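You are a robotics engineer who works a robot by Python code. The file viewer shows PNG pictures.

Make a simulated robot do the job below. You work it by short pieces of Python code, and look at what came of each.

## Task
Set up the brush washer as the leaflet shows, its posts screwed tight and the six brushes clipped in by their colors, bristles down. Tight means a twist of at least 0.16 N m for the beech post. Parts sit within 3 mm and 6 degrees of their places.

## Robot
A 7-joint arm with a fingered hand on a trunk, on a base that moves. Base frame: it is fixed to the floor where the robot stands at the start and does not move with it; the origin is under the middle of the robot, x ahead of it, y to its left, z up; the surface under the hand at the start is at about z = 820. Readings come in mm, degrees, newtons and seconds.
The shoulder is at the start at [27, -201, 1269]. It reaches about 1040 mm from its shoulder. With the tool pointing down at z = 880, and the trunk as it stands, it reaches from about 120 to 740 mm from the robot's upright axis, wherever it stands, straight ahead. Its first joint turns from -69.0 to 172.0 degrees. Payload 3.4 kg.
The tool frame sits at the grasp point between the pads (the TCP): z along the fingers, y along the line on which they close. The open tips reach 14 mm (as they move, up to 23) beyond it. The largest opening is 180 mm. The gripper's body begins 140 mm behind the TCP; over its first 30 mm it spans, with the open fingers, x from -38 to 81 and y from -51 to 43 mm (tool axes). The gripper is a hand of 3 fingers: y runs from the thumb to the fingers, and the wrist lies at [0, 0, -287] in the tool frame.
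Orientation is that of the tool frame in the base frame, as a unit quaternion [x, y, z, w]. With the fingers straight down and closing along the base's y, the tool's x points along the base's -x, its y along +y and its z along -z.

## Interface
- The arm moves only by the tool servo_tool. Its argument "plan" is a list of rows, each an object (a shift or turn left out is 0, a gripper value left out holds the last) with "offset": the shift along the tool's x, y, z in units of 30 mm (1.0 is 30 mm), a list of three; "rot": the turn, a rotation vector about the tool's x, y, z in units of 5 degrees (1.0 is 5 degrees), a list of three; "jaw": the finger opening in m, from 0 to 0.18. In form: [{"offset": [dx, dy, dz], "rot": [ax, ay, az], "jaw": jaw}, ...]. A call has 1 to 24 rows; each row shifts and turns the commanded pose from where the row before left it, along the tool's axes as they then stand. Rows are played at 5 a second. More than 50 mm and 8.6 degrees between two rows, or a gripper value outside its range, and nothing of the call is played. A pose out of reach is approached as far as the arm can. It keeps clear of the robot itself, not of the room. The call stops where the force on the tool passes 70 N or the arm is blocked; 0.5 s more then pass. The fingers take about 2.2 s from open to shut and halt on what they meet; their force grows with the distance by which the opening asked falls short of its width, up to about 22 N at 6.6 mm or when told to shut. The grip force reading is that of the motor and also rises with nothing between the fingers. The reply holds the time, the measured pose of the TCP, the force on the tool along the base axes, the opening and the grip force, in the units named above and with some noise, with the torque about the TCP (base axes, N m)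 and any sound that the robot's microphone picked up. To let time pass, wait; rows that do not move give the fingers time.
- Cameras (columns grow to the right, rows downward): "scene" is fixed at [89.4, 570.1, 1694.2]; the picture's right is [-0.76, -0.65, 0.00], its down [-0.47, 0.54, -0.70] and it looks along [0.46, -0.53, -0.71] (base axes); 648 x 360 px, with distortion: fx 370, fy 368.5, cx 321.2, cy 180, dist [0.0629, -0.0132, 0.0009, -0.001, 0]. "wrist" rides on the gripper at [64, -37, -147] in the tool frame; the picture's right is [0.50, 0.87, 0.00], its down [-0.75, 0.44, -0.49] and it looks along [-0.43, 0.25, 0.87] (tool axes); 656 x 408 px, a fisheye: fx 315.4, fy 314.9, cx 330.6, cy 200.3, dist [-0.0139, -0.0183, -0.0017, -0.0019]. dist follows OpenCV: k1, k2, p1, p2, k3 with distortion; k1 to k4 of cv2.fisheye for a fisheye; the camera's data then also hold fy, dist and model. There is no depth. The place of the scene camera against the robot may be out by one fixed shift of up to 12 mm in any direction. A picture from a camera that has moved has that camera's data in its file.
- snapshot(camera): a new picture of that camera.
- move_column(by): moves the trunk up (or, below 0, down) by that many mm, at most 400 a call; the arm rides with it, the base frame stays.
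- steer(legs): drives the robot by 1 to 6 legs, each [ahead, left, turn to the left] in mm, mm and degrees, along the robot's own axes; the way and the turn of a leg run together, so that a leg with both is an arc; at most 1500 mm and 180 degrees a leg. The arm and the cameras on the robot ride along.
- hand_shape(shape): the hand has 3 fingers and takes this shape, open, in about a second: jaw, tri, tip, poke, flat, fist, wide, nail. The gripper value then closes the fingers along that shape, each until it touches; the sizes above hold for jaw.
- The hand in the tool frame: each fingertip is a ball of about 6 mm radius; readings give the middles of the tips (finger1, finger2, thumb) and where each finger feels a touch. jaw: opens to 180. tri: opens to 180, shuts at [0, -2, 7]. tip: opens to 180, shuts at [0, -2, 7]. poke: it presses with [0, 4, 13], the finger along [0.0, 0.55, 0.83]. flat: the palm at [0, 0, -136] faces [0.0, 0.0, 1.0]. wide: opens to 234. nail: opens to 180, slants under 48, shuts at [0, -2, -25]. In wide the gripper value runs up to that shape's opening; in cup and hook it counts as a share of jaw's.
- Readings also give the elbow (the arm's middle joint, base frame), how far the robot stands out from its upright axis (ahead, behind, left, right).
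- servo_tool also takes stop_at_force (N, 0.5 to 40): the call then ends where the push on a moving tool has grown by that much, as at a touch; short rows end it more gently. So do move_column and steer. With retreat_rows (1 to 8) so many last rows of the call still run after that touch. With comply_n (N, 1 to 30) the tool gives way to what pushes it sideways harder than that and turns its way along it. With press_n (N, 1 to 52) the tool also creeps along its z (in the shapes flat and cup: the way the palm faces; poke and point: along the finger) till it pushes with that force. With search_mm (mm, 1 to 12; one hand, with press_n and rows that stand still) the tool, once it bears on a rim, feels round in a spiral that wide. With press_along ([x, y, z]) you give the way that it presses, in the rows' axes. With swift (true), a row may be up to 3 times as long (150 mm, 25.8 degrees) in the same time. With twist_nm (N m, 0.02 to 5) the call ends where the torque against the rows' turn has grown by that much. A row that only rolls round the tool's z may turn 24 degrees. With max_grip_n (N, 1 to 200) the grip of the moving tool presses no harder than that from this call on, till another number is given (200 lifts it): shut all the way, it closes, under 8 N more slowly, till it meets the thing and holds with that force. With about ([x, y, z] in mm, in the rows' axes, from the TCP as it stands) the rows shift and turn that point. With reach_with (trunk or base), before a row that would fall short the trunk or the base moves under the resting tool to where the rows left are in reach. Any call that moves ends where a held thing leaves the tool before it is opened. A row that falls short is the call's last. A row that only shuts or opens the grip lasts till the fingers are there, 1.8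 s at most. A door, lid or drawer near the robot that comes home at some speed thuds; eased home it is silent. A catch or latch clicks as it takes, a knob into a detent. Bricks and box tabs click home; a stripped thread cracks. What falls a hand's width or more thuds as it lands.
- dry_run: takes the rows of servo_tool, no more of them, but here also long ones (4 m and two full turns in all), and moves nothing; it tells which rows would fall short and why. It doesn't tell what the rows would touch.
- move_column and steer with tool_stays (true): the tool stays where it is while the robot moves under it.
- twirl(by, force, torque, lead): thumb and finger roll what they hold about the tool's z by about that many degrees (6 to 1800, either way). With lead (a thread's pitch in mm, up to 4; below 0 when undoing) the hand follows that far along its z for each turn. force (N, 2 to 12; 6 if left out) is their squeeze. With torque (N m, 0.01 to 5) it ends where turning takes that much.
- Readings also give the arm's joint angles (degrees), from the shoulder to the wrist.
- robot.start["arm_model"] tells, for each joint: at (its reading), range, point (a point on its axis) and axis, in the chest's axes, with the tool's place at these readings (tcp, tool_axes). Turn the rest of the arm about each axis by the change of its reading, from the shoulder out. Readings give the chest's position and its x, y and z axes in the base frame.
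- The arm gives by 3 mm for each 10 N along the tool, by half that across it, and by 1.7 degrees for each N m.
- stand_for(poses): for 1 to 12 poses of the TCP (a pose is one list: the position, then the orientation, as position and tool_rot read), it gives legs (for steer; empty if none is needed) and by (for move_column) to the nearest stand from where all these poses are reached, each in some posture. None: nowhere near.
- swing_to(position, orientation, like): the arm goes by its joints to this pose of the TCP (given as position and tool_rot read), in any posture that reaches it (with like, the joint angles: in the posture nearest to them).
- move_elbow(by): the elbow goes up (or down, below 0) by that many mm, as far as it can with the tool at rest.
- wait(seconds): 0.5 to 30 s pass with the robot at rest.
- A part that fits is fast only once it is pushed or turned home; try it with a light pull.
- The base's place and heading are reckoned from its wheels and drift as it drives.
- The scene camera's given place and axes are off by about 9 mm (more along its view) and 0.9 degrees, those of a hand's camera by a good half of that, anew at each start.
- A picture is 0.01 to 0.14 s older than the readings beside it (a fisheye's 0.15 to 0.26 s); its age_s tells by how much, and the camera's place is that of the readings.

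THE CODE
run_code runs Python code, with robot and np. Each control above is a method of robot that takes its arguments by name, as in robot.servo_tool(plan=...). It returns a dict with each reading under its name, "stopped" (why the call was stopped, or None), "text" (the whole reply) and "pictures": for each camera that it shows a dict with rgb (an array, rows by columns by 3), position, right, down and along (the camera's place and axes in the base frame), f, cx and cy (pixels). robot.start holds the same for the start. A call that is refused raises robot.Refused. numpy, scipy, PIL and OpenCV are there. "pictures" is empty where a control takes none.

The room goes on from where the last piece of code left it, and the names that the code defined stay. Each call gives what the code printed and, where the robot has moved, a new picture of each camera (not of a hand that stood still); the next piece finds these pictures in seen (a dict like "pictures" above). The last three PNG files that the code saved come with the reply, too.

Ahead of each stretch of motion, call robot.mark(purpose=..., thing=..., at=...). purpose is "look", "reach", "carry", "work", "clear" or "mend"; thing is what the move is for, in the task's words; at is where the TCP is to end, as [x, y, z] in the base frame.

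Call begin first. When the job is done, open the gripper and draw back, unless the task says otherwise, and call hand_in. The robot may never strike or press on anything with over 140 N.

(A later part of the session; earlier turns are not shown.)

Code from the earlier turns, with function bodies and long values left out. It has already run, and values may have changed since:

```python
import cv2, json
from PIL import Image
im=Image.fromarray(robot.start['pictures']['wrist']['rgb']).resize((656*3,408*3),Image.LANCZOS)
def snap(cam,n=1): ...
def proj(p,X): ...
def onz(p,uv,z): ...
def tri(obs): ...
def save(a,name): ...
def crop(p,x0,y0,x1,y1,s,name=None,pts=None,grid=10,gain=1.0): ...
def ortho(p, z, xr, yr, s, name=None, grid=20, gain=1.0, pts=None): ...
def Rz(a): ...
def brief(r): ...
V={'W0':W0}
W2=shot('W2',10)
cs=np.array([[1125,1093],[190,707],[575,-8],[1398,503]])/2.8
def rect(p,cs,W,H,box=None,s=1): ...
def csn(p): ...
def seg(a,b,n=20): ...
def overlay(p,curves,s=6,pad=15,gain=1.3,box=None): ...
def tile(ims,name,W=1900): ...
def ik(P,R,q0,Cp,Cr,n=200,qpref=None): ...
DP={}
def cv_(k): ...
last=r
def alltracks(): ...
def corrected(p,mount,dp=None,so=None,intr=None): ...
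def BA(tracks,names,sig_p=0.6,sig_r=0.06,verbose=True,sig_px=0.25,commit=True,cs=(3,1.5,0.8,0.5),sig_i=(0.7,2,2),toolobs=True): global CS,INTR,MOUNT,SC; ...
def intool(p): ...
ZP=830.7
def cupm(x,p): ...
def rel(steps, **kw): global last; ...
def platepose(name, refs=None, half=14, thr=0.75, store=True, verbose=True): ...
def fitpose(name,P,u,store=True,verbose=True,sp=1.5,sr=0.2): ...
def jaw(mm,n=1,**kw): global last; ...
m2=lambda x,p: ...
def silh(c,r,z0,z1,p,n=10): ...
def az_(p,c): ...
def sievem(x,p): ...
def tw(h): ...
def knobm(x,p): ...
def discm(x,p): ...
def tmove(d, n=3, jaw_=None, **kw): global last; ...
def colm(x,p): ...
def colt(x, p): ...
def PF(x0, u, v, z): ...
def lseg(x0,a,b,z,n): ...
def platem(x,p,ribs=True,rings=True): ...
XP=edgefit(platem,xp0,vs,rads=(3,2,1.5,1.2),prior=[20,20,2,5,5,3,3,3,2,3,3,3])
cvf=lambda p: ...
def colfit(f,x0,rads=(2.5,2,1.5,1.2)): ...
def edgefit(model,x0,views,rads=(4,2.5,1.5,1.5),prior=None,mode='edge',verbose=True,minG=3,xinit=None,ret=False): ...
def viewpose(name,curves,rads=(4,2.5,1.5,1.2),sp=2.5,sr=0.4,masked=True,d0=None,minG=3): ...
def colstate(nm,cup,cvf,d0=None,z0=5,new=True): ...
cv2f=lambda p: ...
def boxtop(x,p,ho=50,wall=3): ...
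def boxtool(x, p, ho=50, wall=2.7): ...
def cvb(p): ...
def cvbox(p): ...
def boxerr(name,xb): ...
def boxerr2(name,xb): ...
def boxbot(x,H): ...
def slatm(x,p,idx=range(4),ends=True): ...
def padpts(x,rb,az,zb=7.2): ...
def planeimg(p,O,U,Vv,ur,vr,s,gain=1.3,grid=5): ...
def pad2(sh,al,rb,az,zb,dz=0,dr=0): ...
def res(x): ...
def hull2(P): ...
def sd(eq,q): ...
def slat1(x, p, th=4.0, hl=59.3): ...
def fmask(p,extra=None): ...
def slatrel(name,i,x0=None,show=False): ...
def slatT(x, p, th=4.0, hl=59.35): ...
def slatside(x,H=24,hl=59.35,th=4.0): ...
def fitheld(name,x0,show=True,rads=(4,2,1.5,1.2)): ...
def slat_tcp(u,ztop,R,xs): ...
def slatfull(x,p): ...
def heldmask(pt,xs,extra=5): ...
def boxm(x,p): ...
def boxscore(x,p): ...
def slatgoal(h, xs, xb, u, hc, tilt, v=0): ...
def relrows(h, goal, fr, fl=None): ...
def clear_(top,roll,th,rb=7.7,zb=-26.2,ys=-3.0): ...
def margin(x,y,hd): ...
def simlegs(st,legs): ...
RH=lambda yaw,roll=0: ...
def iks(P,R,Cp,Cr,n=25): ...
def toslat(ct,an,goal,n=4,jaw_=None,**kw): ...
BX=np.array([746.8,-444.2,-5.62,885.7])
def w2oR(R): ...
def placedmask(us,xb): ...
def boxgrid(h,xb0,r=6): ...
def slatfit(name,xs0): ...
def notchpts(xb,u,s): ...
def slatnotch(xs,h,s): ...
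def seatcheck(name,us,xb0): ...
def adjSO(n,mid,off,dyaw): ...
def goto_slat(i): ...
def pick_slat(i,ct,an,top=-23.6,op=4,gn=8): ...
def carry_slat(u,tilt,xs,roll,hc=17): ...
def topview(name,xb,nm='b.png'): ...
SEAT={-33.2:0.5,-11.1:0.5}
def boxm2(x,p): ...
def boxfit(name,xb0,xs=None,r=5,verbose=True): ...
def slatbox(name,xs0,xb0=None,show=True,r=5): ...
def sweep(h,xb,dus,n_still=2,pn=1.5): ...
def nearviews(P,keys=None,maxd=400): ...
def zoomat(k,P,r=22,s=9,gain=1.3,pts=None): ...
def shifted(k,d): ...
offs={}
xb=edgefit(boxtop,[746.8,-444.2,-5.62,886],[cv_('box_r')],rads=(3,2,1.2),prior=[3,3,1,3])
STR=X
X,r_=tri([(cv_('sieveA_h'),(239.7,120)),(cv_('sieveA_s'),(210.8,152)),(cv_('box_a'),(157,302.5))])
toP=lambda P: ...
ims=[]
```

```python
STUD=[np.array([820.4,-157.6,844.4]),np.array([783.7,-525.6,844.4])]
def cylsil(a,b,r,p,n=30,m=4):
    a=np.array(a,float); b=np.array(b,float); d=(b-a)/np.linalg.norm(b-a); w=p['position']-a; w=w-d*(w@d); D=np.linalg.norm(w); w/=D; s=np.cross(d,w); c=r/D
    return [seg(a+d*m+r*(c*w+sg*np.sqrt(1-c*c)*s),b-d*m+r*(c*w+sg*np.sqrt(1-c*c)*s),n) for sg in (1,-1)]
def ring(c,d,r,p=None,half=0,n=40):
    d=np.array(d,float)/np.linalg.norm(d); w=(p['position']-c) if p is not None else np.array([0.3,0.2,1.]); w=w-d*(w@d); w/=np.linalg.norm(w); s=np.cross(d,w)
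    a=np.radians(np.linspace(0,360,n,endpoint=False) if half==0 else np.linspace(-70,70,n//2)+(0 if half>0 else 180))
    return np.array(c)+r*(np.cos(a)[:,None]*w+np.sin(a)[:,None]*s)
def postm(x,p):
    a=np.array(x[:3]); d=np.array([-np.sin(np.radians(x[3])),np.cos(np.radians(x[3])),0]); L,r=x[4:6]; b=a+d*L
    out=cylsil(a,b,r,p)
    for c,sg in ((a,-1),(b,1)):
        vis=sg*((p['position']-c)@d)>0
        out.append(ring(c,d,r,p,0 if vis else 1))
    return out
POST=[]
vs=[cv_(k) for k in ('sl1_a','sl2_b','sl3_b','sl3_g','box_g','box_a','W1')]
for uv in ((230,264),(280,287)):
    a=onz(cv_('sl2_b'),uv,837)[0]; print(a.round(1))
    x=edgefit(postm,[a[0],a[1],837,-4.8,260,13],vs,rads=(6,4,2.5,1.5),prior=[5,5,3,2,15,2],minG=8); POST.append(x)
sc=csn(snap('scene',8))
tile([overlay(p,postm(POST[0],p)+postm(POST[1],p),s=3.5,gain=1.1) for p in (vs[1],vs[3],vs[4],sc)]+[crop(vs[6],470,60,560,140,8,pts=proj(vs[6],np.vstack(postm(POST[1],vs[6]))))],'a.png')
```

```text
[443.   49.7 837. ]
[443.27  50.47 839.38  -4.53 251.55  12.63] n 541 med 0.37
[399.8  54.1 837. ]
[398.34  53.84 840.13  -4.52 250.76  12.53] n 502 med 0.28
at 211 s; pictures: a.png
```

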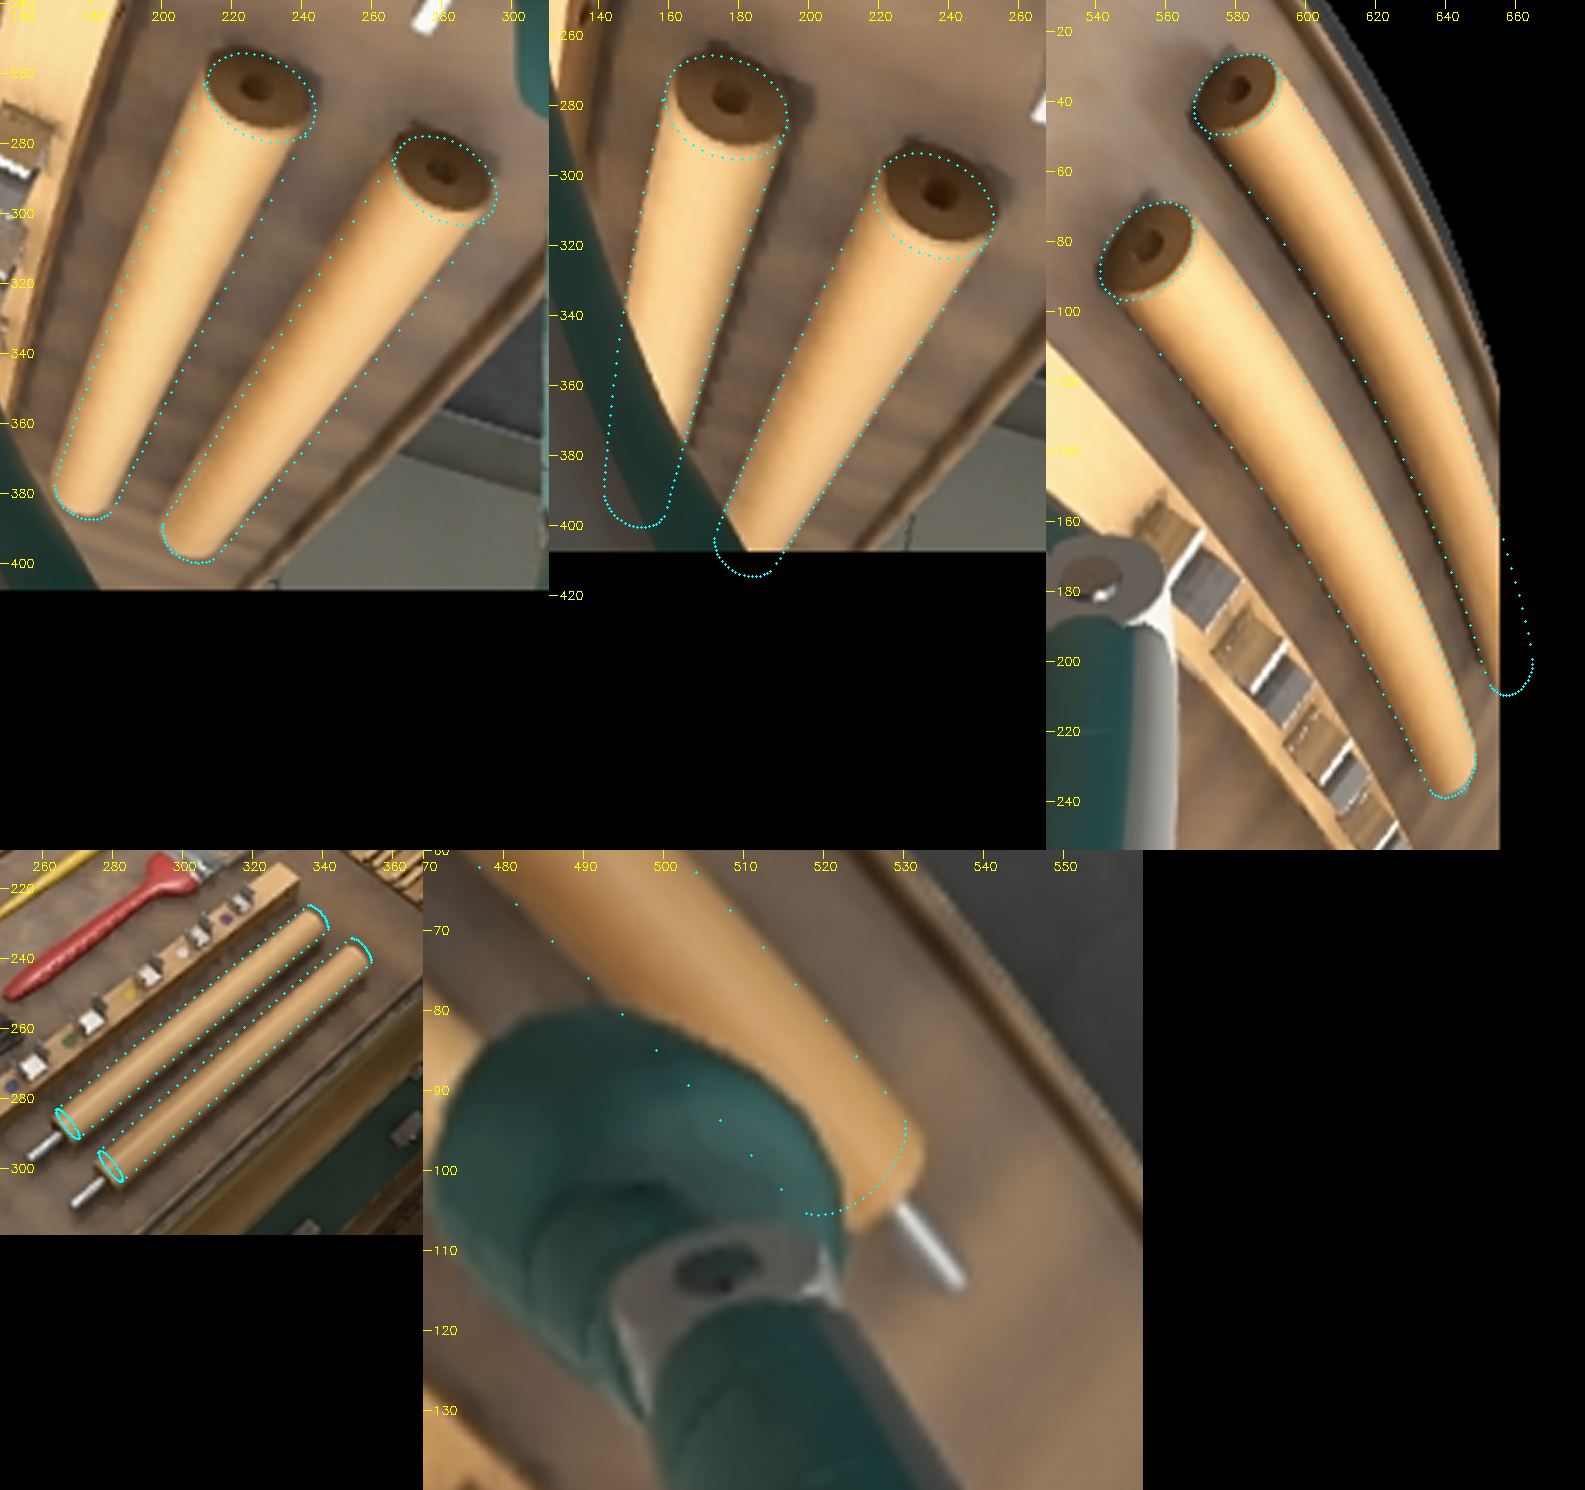

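```python
vs=[cv_(k) for k in ('W0','W1','W3','W4')]+[sc]
def postm2(x,p):
    a=np.array(x[:3]); d=np.array([-np.sin(np.radians(x[3])),np.cos(np.radians(x[3])),0]); L,r=x[4:6]; b=a+d*L
    return postm(x,p)+cylsil(b+d*6,b+d*x[6],x[7],p,10,2)+[ring(b+d*x[6],d,x[7],p,1,12)]
for i in (0,1):
    x0=np.r_[POST[i][:2],837,-4.6,256,12,27,4]
    POST[i]=edgefit(postm2,x0,vs,rads=(3,2,1.5,1.2),prior=[5,5,3,2,8,2,5,1],minG=8)
tile([overlay(p,postm2(POST[0],p)+postm2(POST[1],p),s=4.5,gain=1.1,box=b) for p,b in ((vs[0],(400,140,580,300)),(vs[2],(20,240,220,380)),(sc,(245,215,365,320)))]+[crop(vs[1],470,60,560,140,8,pts=proj(vs[1],np.vstack(postm2(POST[1],vs[1]))))],'a.png')
o=[ortho(cv_(k),850,(470,560),(0,470),3.6,gain=1.2) for k in ('W0','W1','W2')]+[ortho(sc,850,(470,560),(0,470),3.6,gain=1.2)]
tile(o,'b.png')
```

```text
[443.47  53.58 835.64  -4.54 255.15  12.39  27.06   2.25] n 346 med 0.19
[397.27  57.53 835.37  -4.59 254.59  12.33  27.28   2.3 ] n 369 med 0.2
at 211 s; pictures: a.png, b.png
```

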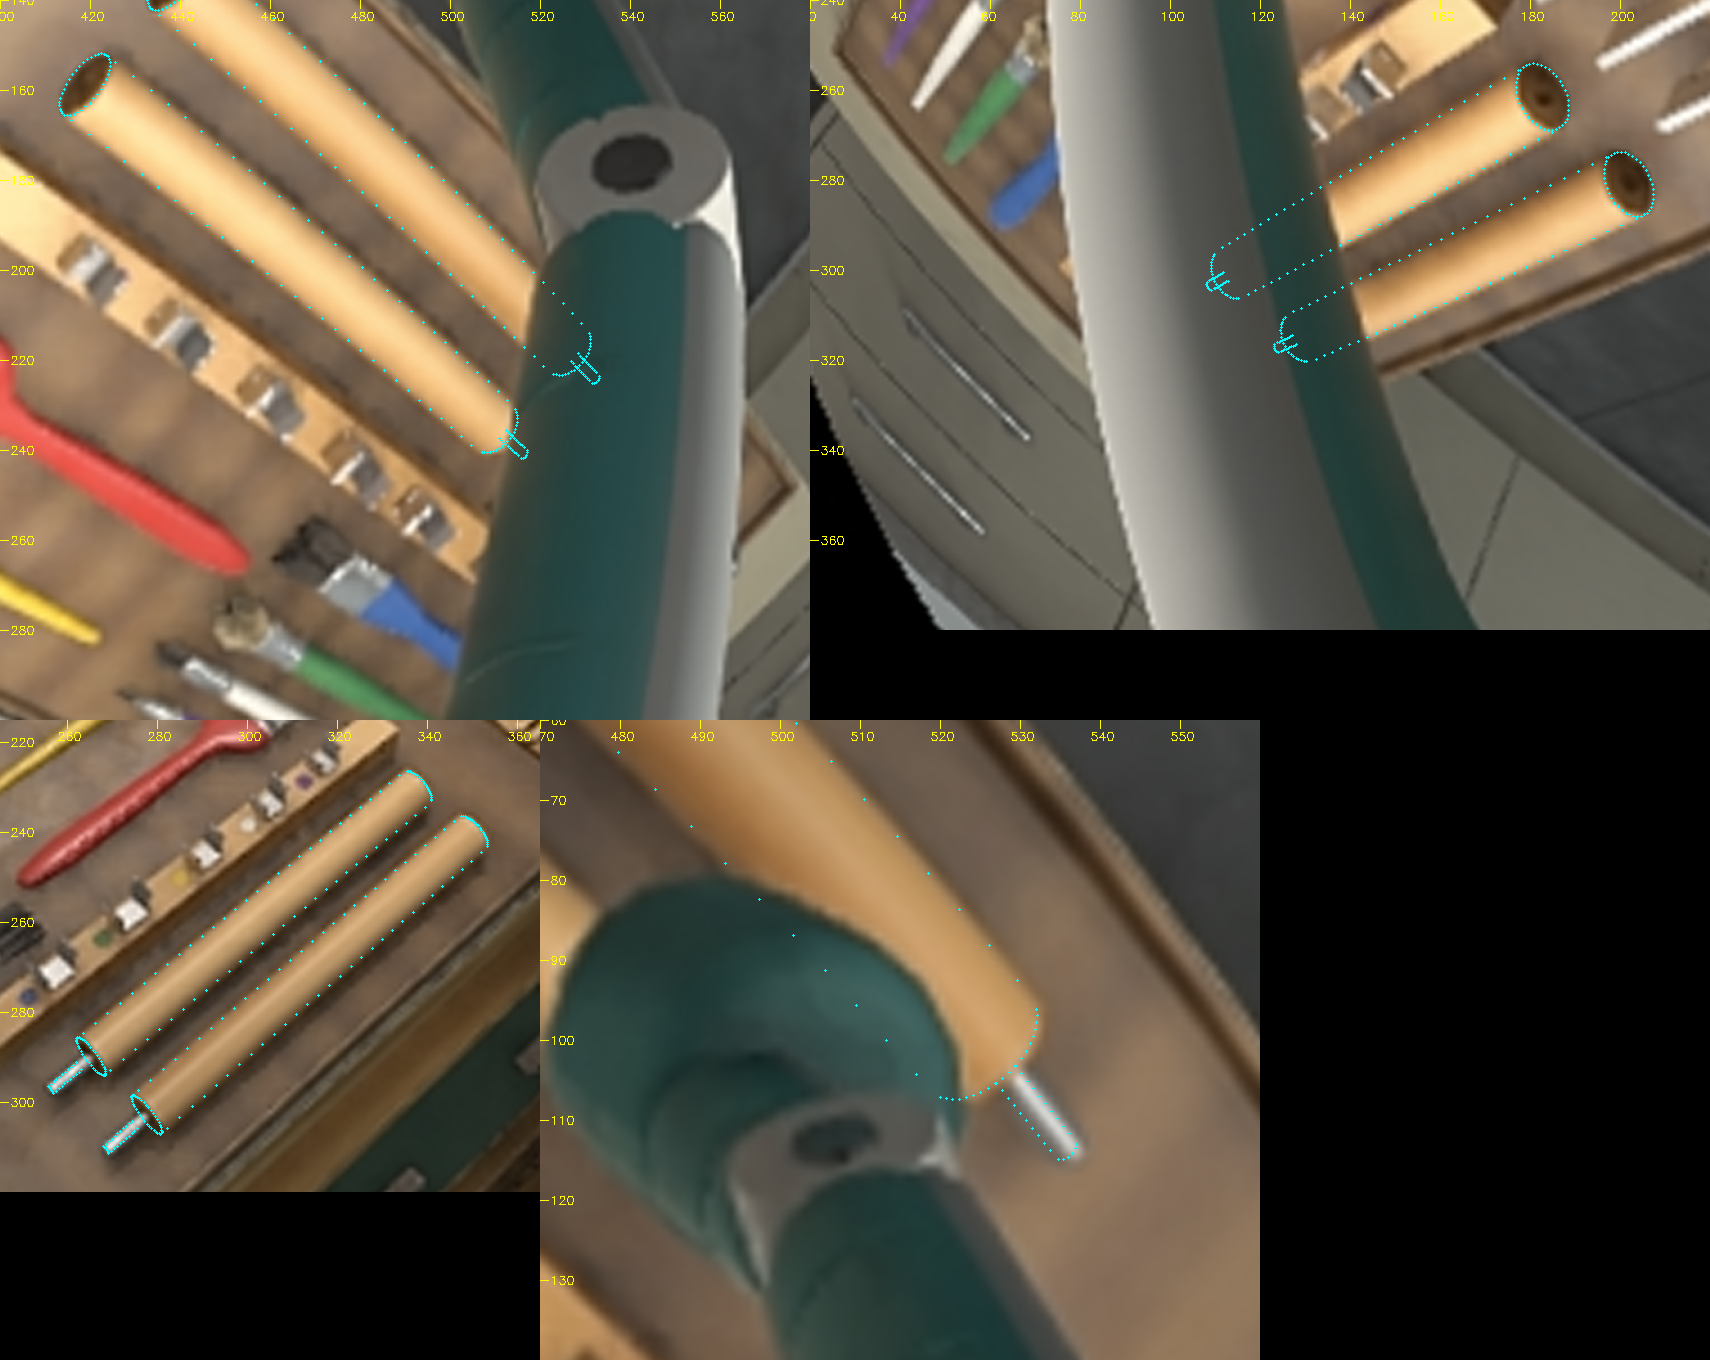

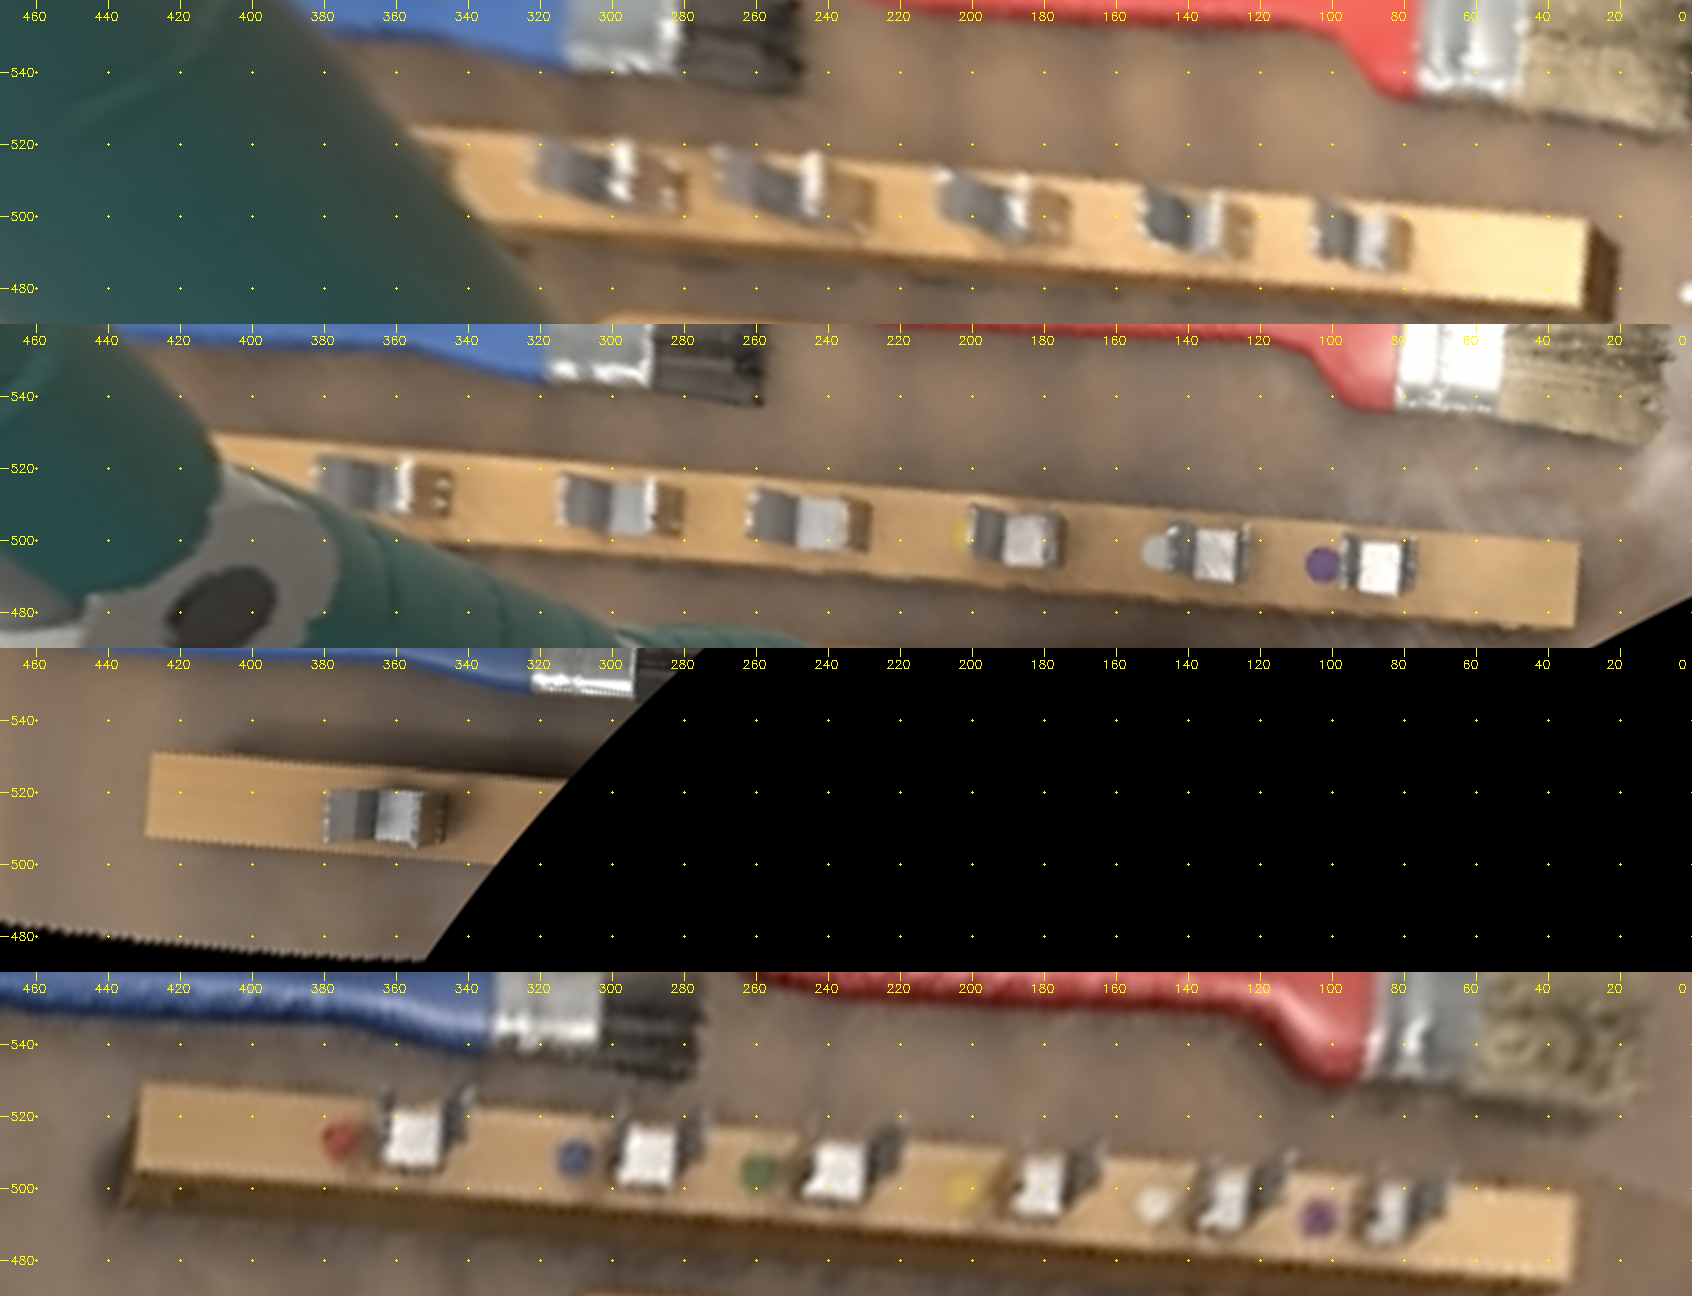

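```python
tile([crop(cv_('sl3_r'),0,0,330,408,2.8,gain=1.2,grid=20),crop(cv_('box_r'),0,0,656,408,1.5,gain=1.2,grid=40)],'a.png',W=2000)
ims=[ortho(cv_(k),z,(780,1000),(-720,-60),2.2,gain=1.2,grid=40) for k,z in (('sl3_r',820),('box_r',820),('sieveB_h',820))]
tile(ims,'b.png',W=1500)
for k in ('sieveB_g','box_r','sl0_a'):
    tile([crop(V[k],40,140,140,220,6,gain=1.2),crop(V[k],500,140,600,220,6,gain=1.2)],k+'.png') if k=='sieveB_g' else None
```

```text
at 211 s; pictures: a.png, b.png, sieveB_g.png
```

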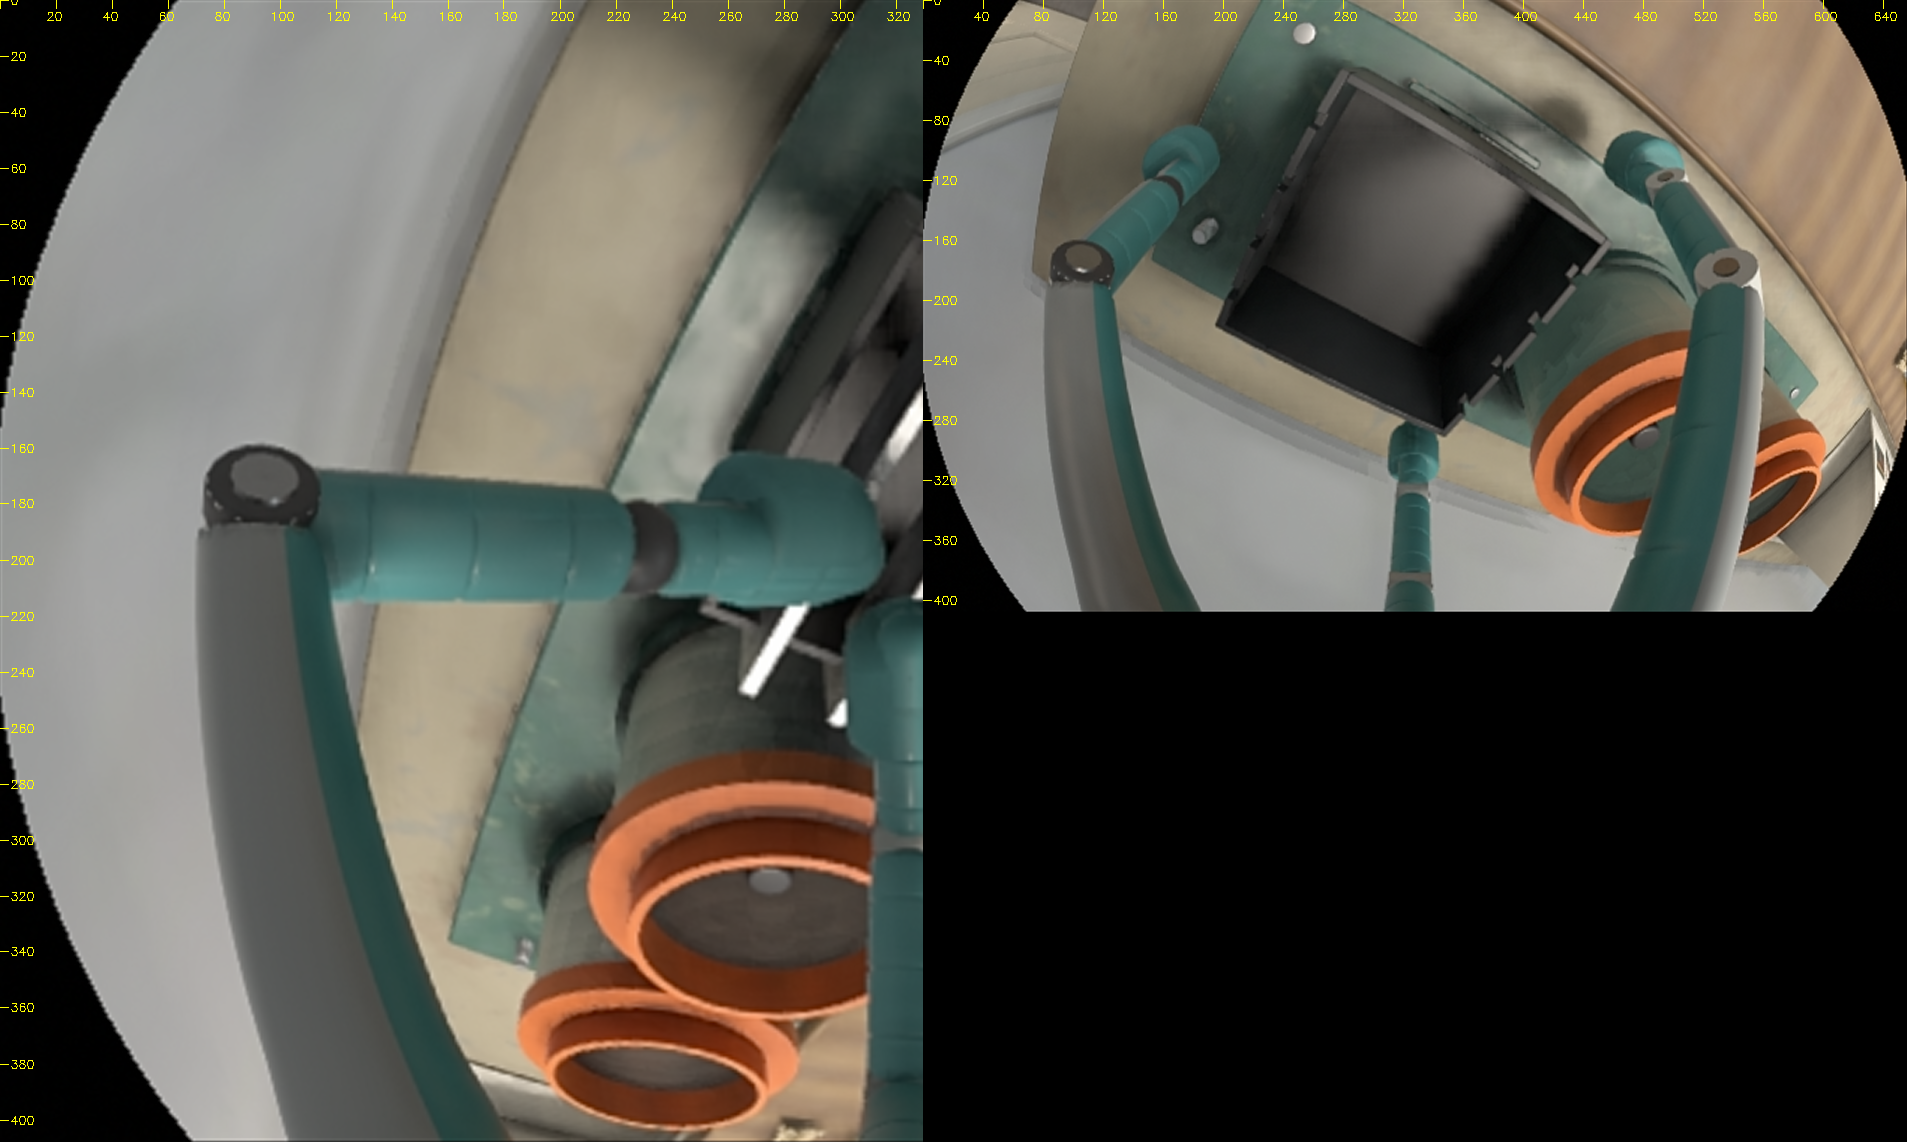

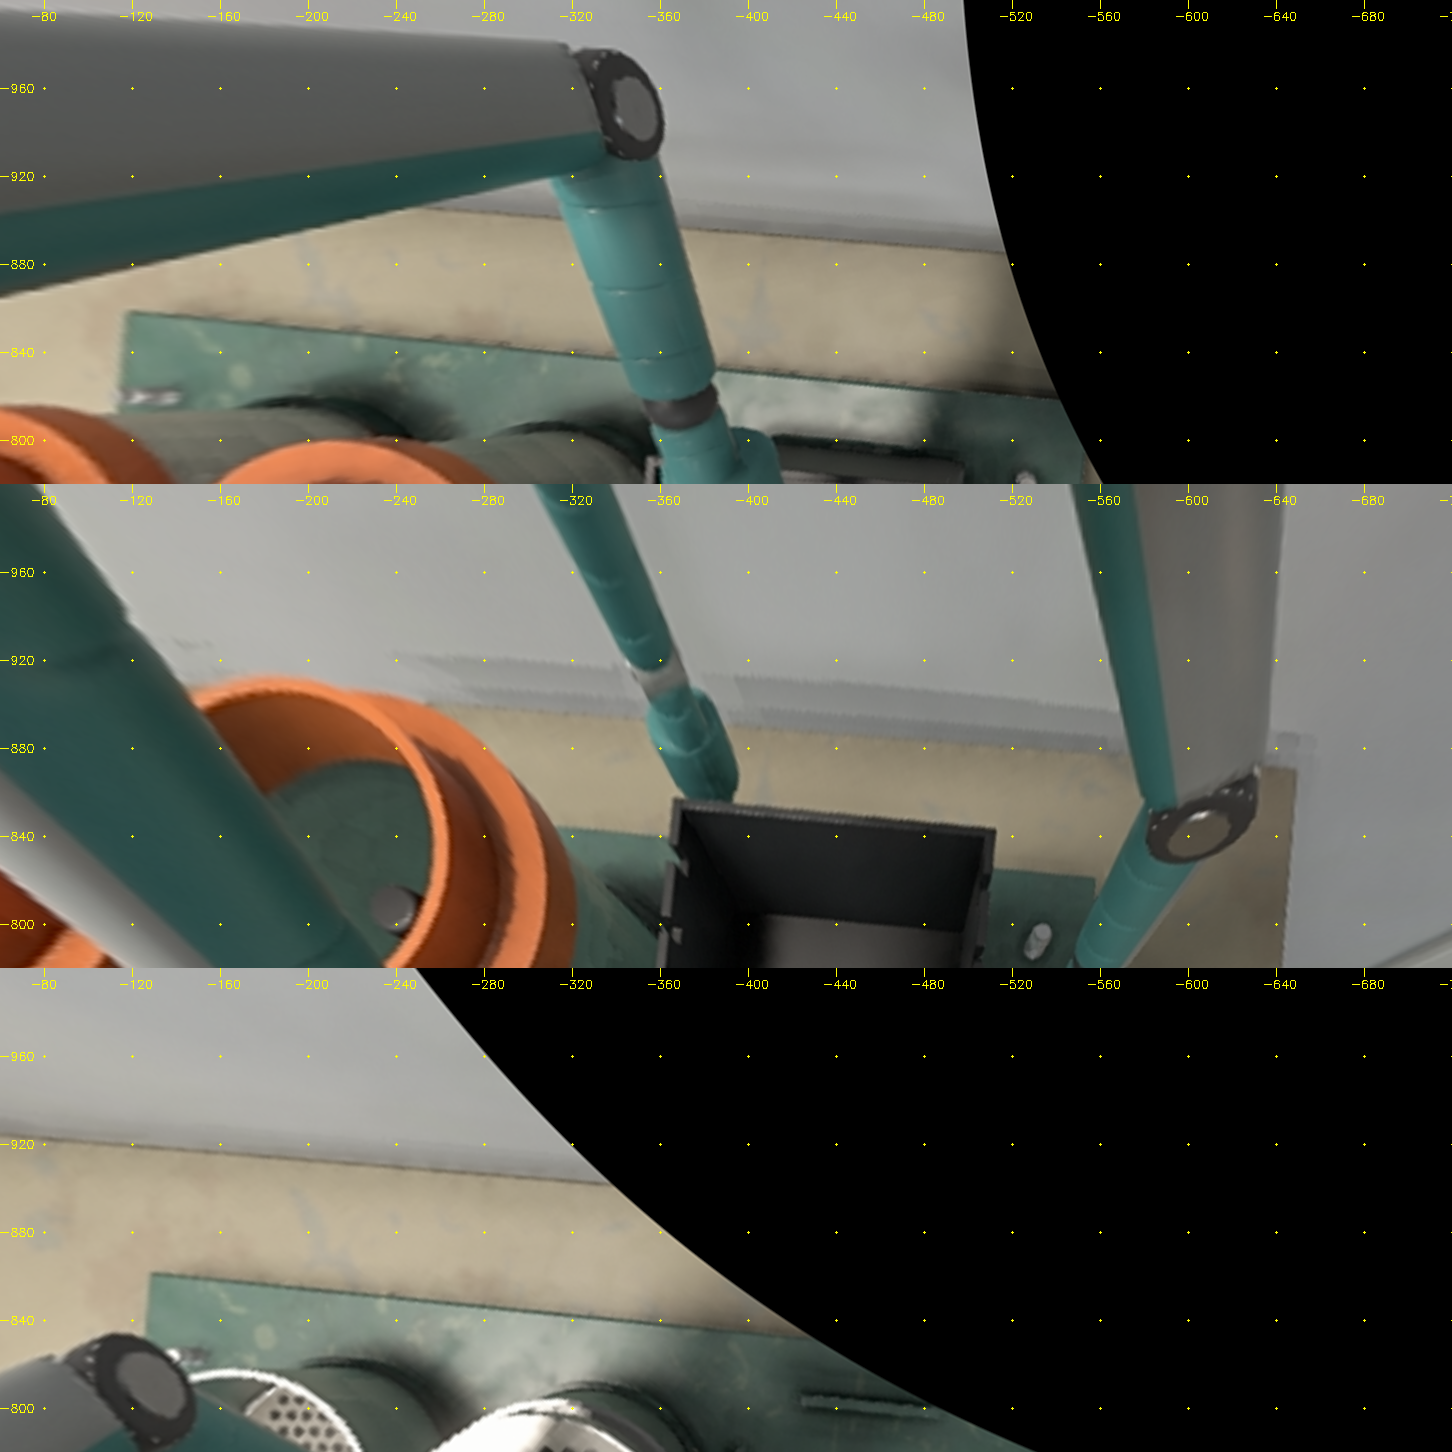

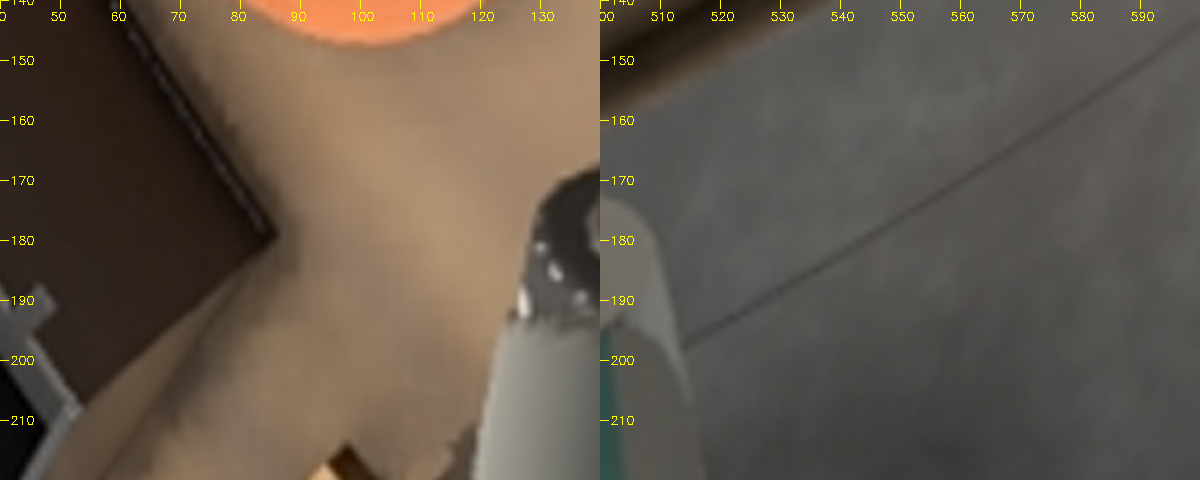

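```python
sc=csn(snap('scene',10)); crop(sc,380,0,520,160,8,'a.png',gain=1.5)
p=cv_('pre2'); 
ims=[crop(V['sieveB_g'],110,150,190,220,6,gain=1.2),crop(V['sieveB_g'],460,150,540,220,6,gain=1.2),crop(V['sl0_a'],40,140,120,210,6,gain=1.2),crop(V['sl0_a'],510,140,590,210,6,gain=1.2)]
tile(ims,'b.png',W=1000)
```

```text
at 211 s; pictures: a.png, b.png
```

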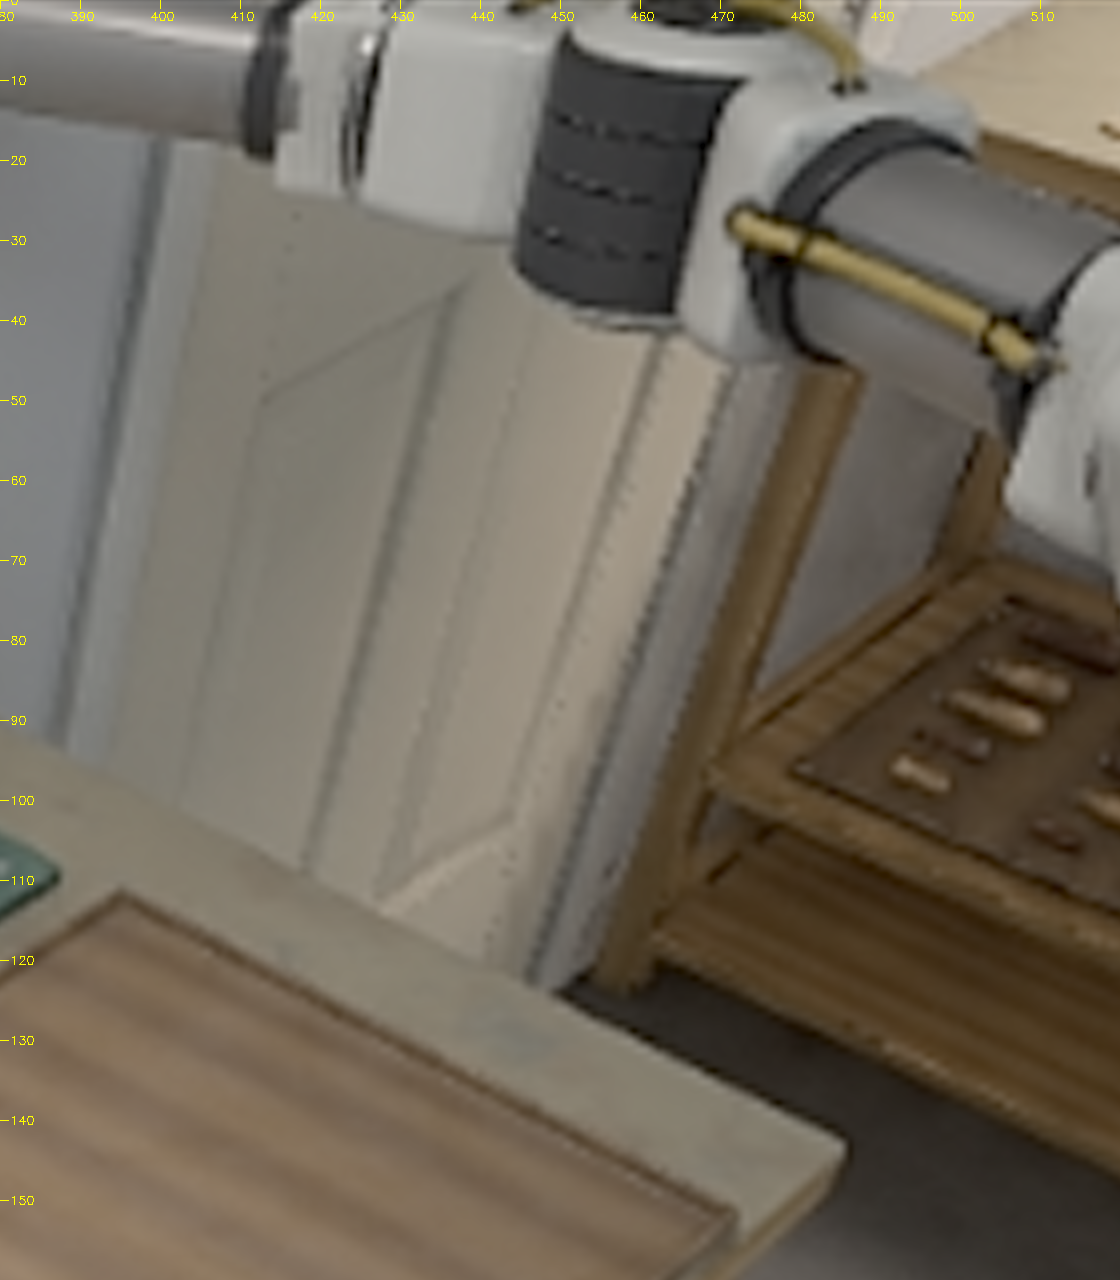

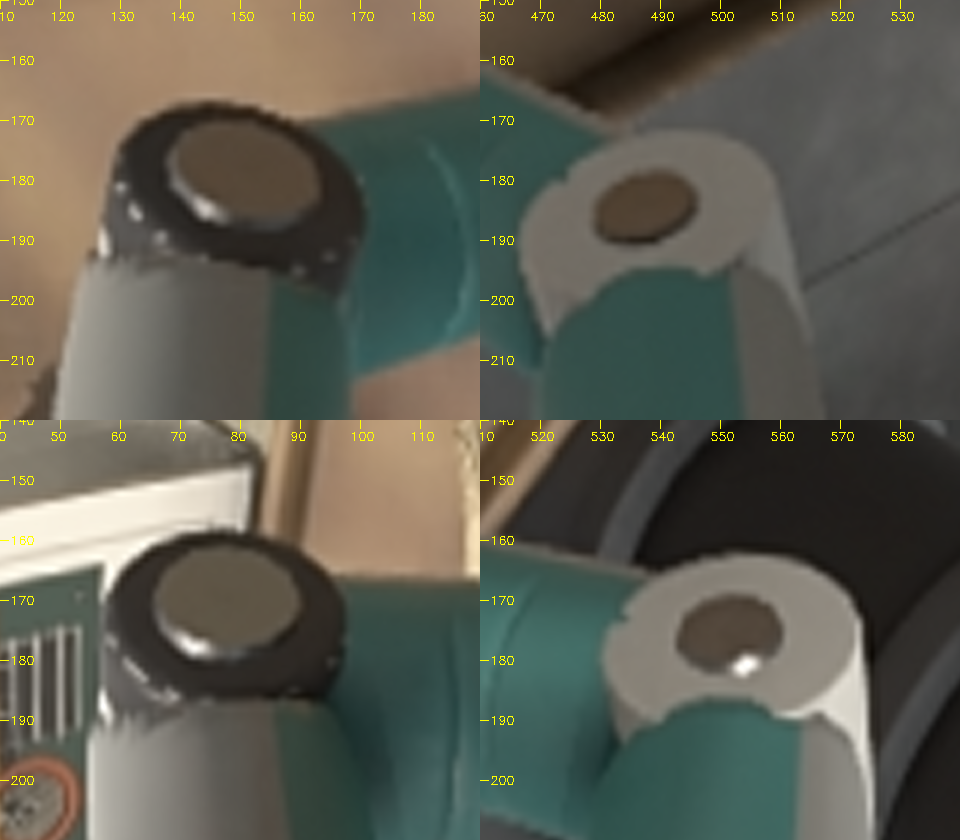

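```python
import inspect,time
print(brief(last))
```

```text
t 211.2 stopped: None | pos [775.4, -442.0, 909.4] z [-0.144 -0.027 -0.989] y [-0.987  0.083  0.141] F [-0.3, -0.1, -0.1] T [-0.03, 0.0, -0.01] open 10.7 gf 0.0
   q [61.7, 75.9, -61.2, 45.3, -95.7, 93.3, 12.3] tips [[9.9, 5.5, -24.7], [-9.9, 6.5, -25.4], [0.5, -11.7, -25.4]]
    {"joints allow a turn about the tool's z of": [160.0, -180.0]}
None
at 211 s; pictures: none, as the robot has not moved
```

```python
sc=csn(snap('scene',8))
im=Image.fromarray(sc['rgb']).resize((1296,720),Image.LANCZOS); im.save('sc.png')
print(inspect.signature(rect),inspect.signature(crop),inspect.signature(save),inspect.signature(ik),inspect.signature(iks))
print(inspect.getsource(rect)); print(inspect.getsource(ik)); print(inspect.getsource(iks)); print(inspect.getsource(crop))
r_=rect(W2,cs,420,297,(0,0,420,297),3.5); 
try: save(r_,'leaf.png')
except Exception as e: print(e, type(r_))
print(list(V.keys()))
```

```text
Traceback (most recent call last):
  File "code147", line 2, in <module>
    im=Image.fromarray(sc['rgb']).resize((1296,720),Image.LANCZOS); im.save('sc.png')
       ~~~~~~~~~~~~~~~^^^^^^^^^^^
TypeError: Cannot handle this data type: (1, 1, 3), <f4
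at 211 s; pictures: none, as the robot has not moved
```

```python
im=Image.fromarray(np.clip(sc['rgb'],0,255).astype(np.uint8)).resize((1296,720),Image.LANCZOS); im.save('sc.png')
print(list(V.keys()))
```

```text
['W0', 'W1', 'W2', 'W3', 'W4', 'cupA_g', 'cupA_h', 'cupA_s', 'cupB_h', 'cupB_s', 'sieveA_a', 'sieveA_g', 'sieveA_g2', 'sieveA_g3', 'sieveA_h', 'sieveA_s', 'sieveB_a', 'sieveB_g', 'sieveB_h', 'sieveB_s', 'colA_a', 'colA_g', 'colA_g2', 'colA_g3', 'colA_g4', 'colA_h', 'colA_s', 'colA_h2', 'colA_s2', 'colA_s3', 'colB_a', 'colB_g', 'colB_g2', 'colB_h', 'colB_h2', 'colB_h3', 'colB_s', 'box_a', 'box_g', 'box_h', 'box_h2', 'box_s', 'box_s2', 'box_r', 'sl0_a', 'sl0_b', 'sl0_g', 'sl0_c', 'sl0_d', 'sl0_h', 'sl0_h2', 'sl0_h3', 'sl0_s', 'sl0_r', 'pre2', 'sl1_a', 'sl1_b', 'sl1_g', 'sl1_c', 'sl1_h', 'sl1_h2', 'sl1_h3', 'sl1_s', 'sl1_s2', 'sl1_s3', 'sl1_s4', 'sl1_r', 'sl1_m', 'sl1_m2', 'sl1_r2', 'sl2_b', 'sl2_b2', 'sl2_g', 'sl2_c', 'sl2_d', 'sl2_h', 'sl2_h2', 'sl2_h3', 'sl2_h4', 'sl2_s', 'sl2_r', 'sl3_b', 'sl3_b2', 'sl3_g', 'sl3_c', 'sl3_c2', 'sl3_g3', 'sl3_c3', 'sl3_d', 'sl3_h', 'sl3_h2', 'sl3_h3', 'sl3_s', 'sl3_r']
at 211 s; pictures: sc.png
```

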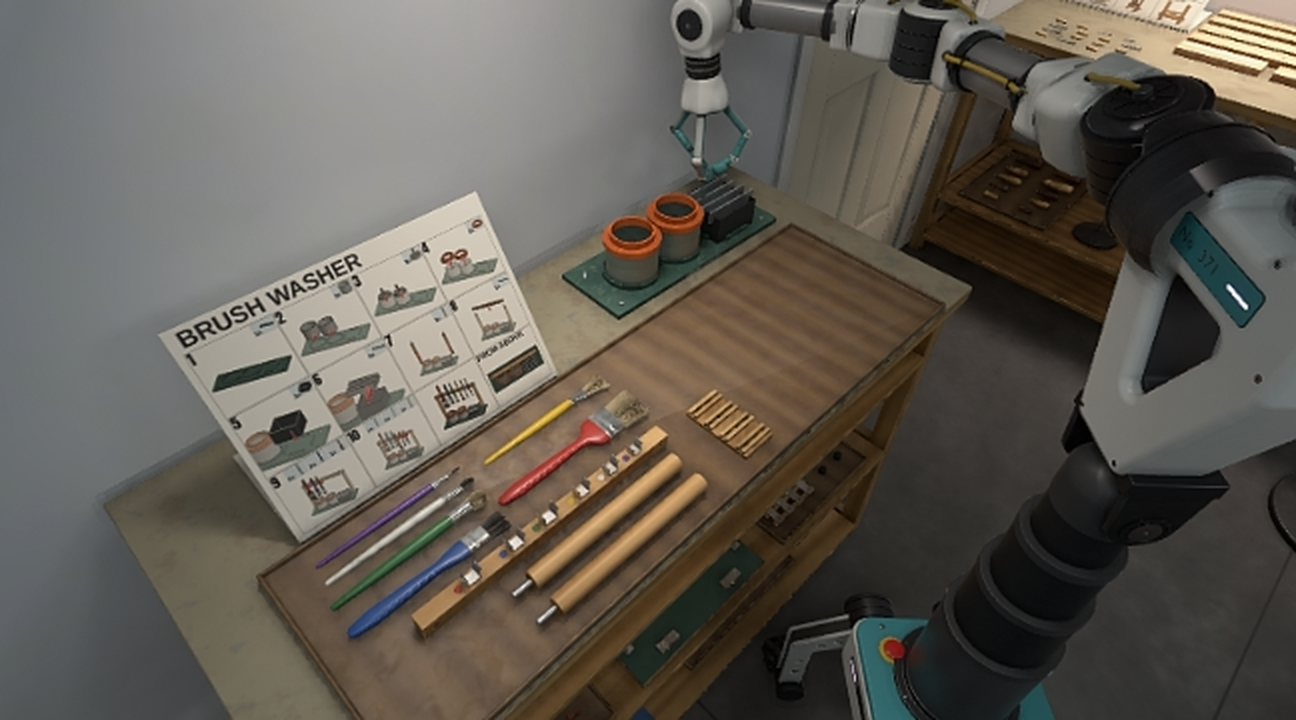

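```python
W2v=cv_('W2') if False else W2
a=rect(W2,cs,420,297,(205,110,420,205),7); b=rect(W2,cs,420,297,(205,195,420,297),7); c=rect(W2,cs,420,297,(0,195,215,297),7)
g=lambda a:np.clip(255*(np.clip(a,0,255)/255)**(1/1.2),0,255).astype(np.uint8)
save(g(a),'a.png');save(g(b),'b.png');save(g(c),'c.png')
```

```text
at 211 s; pictures: a.png, b.png, c.png
```

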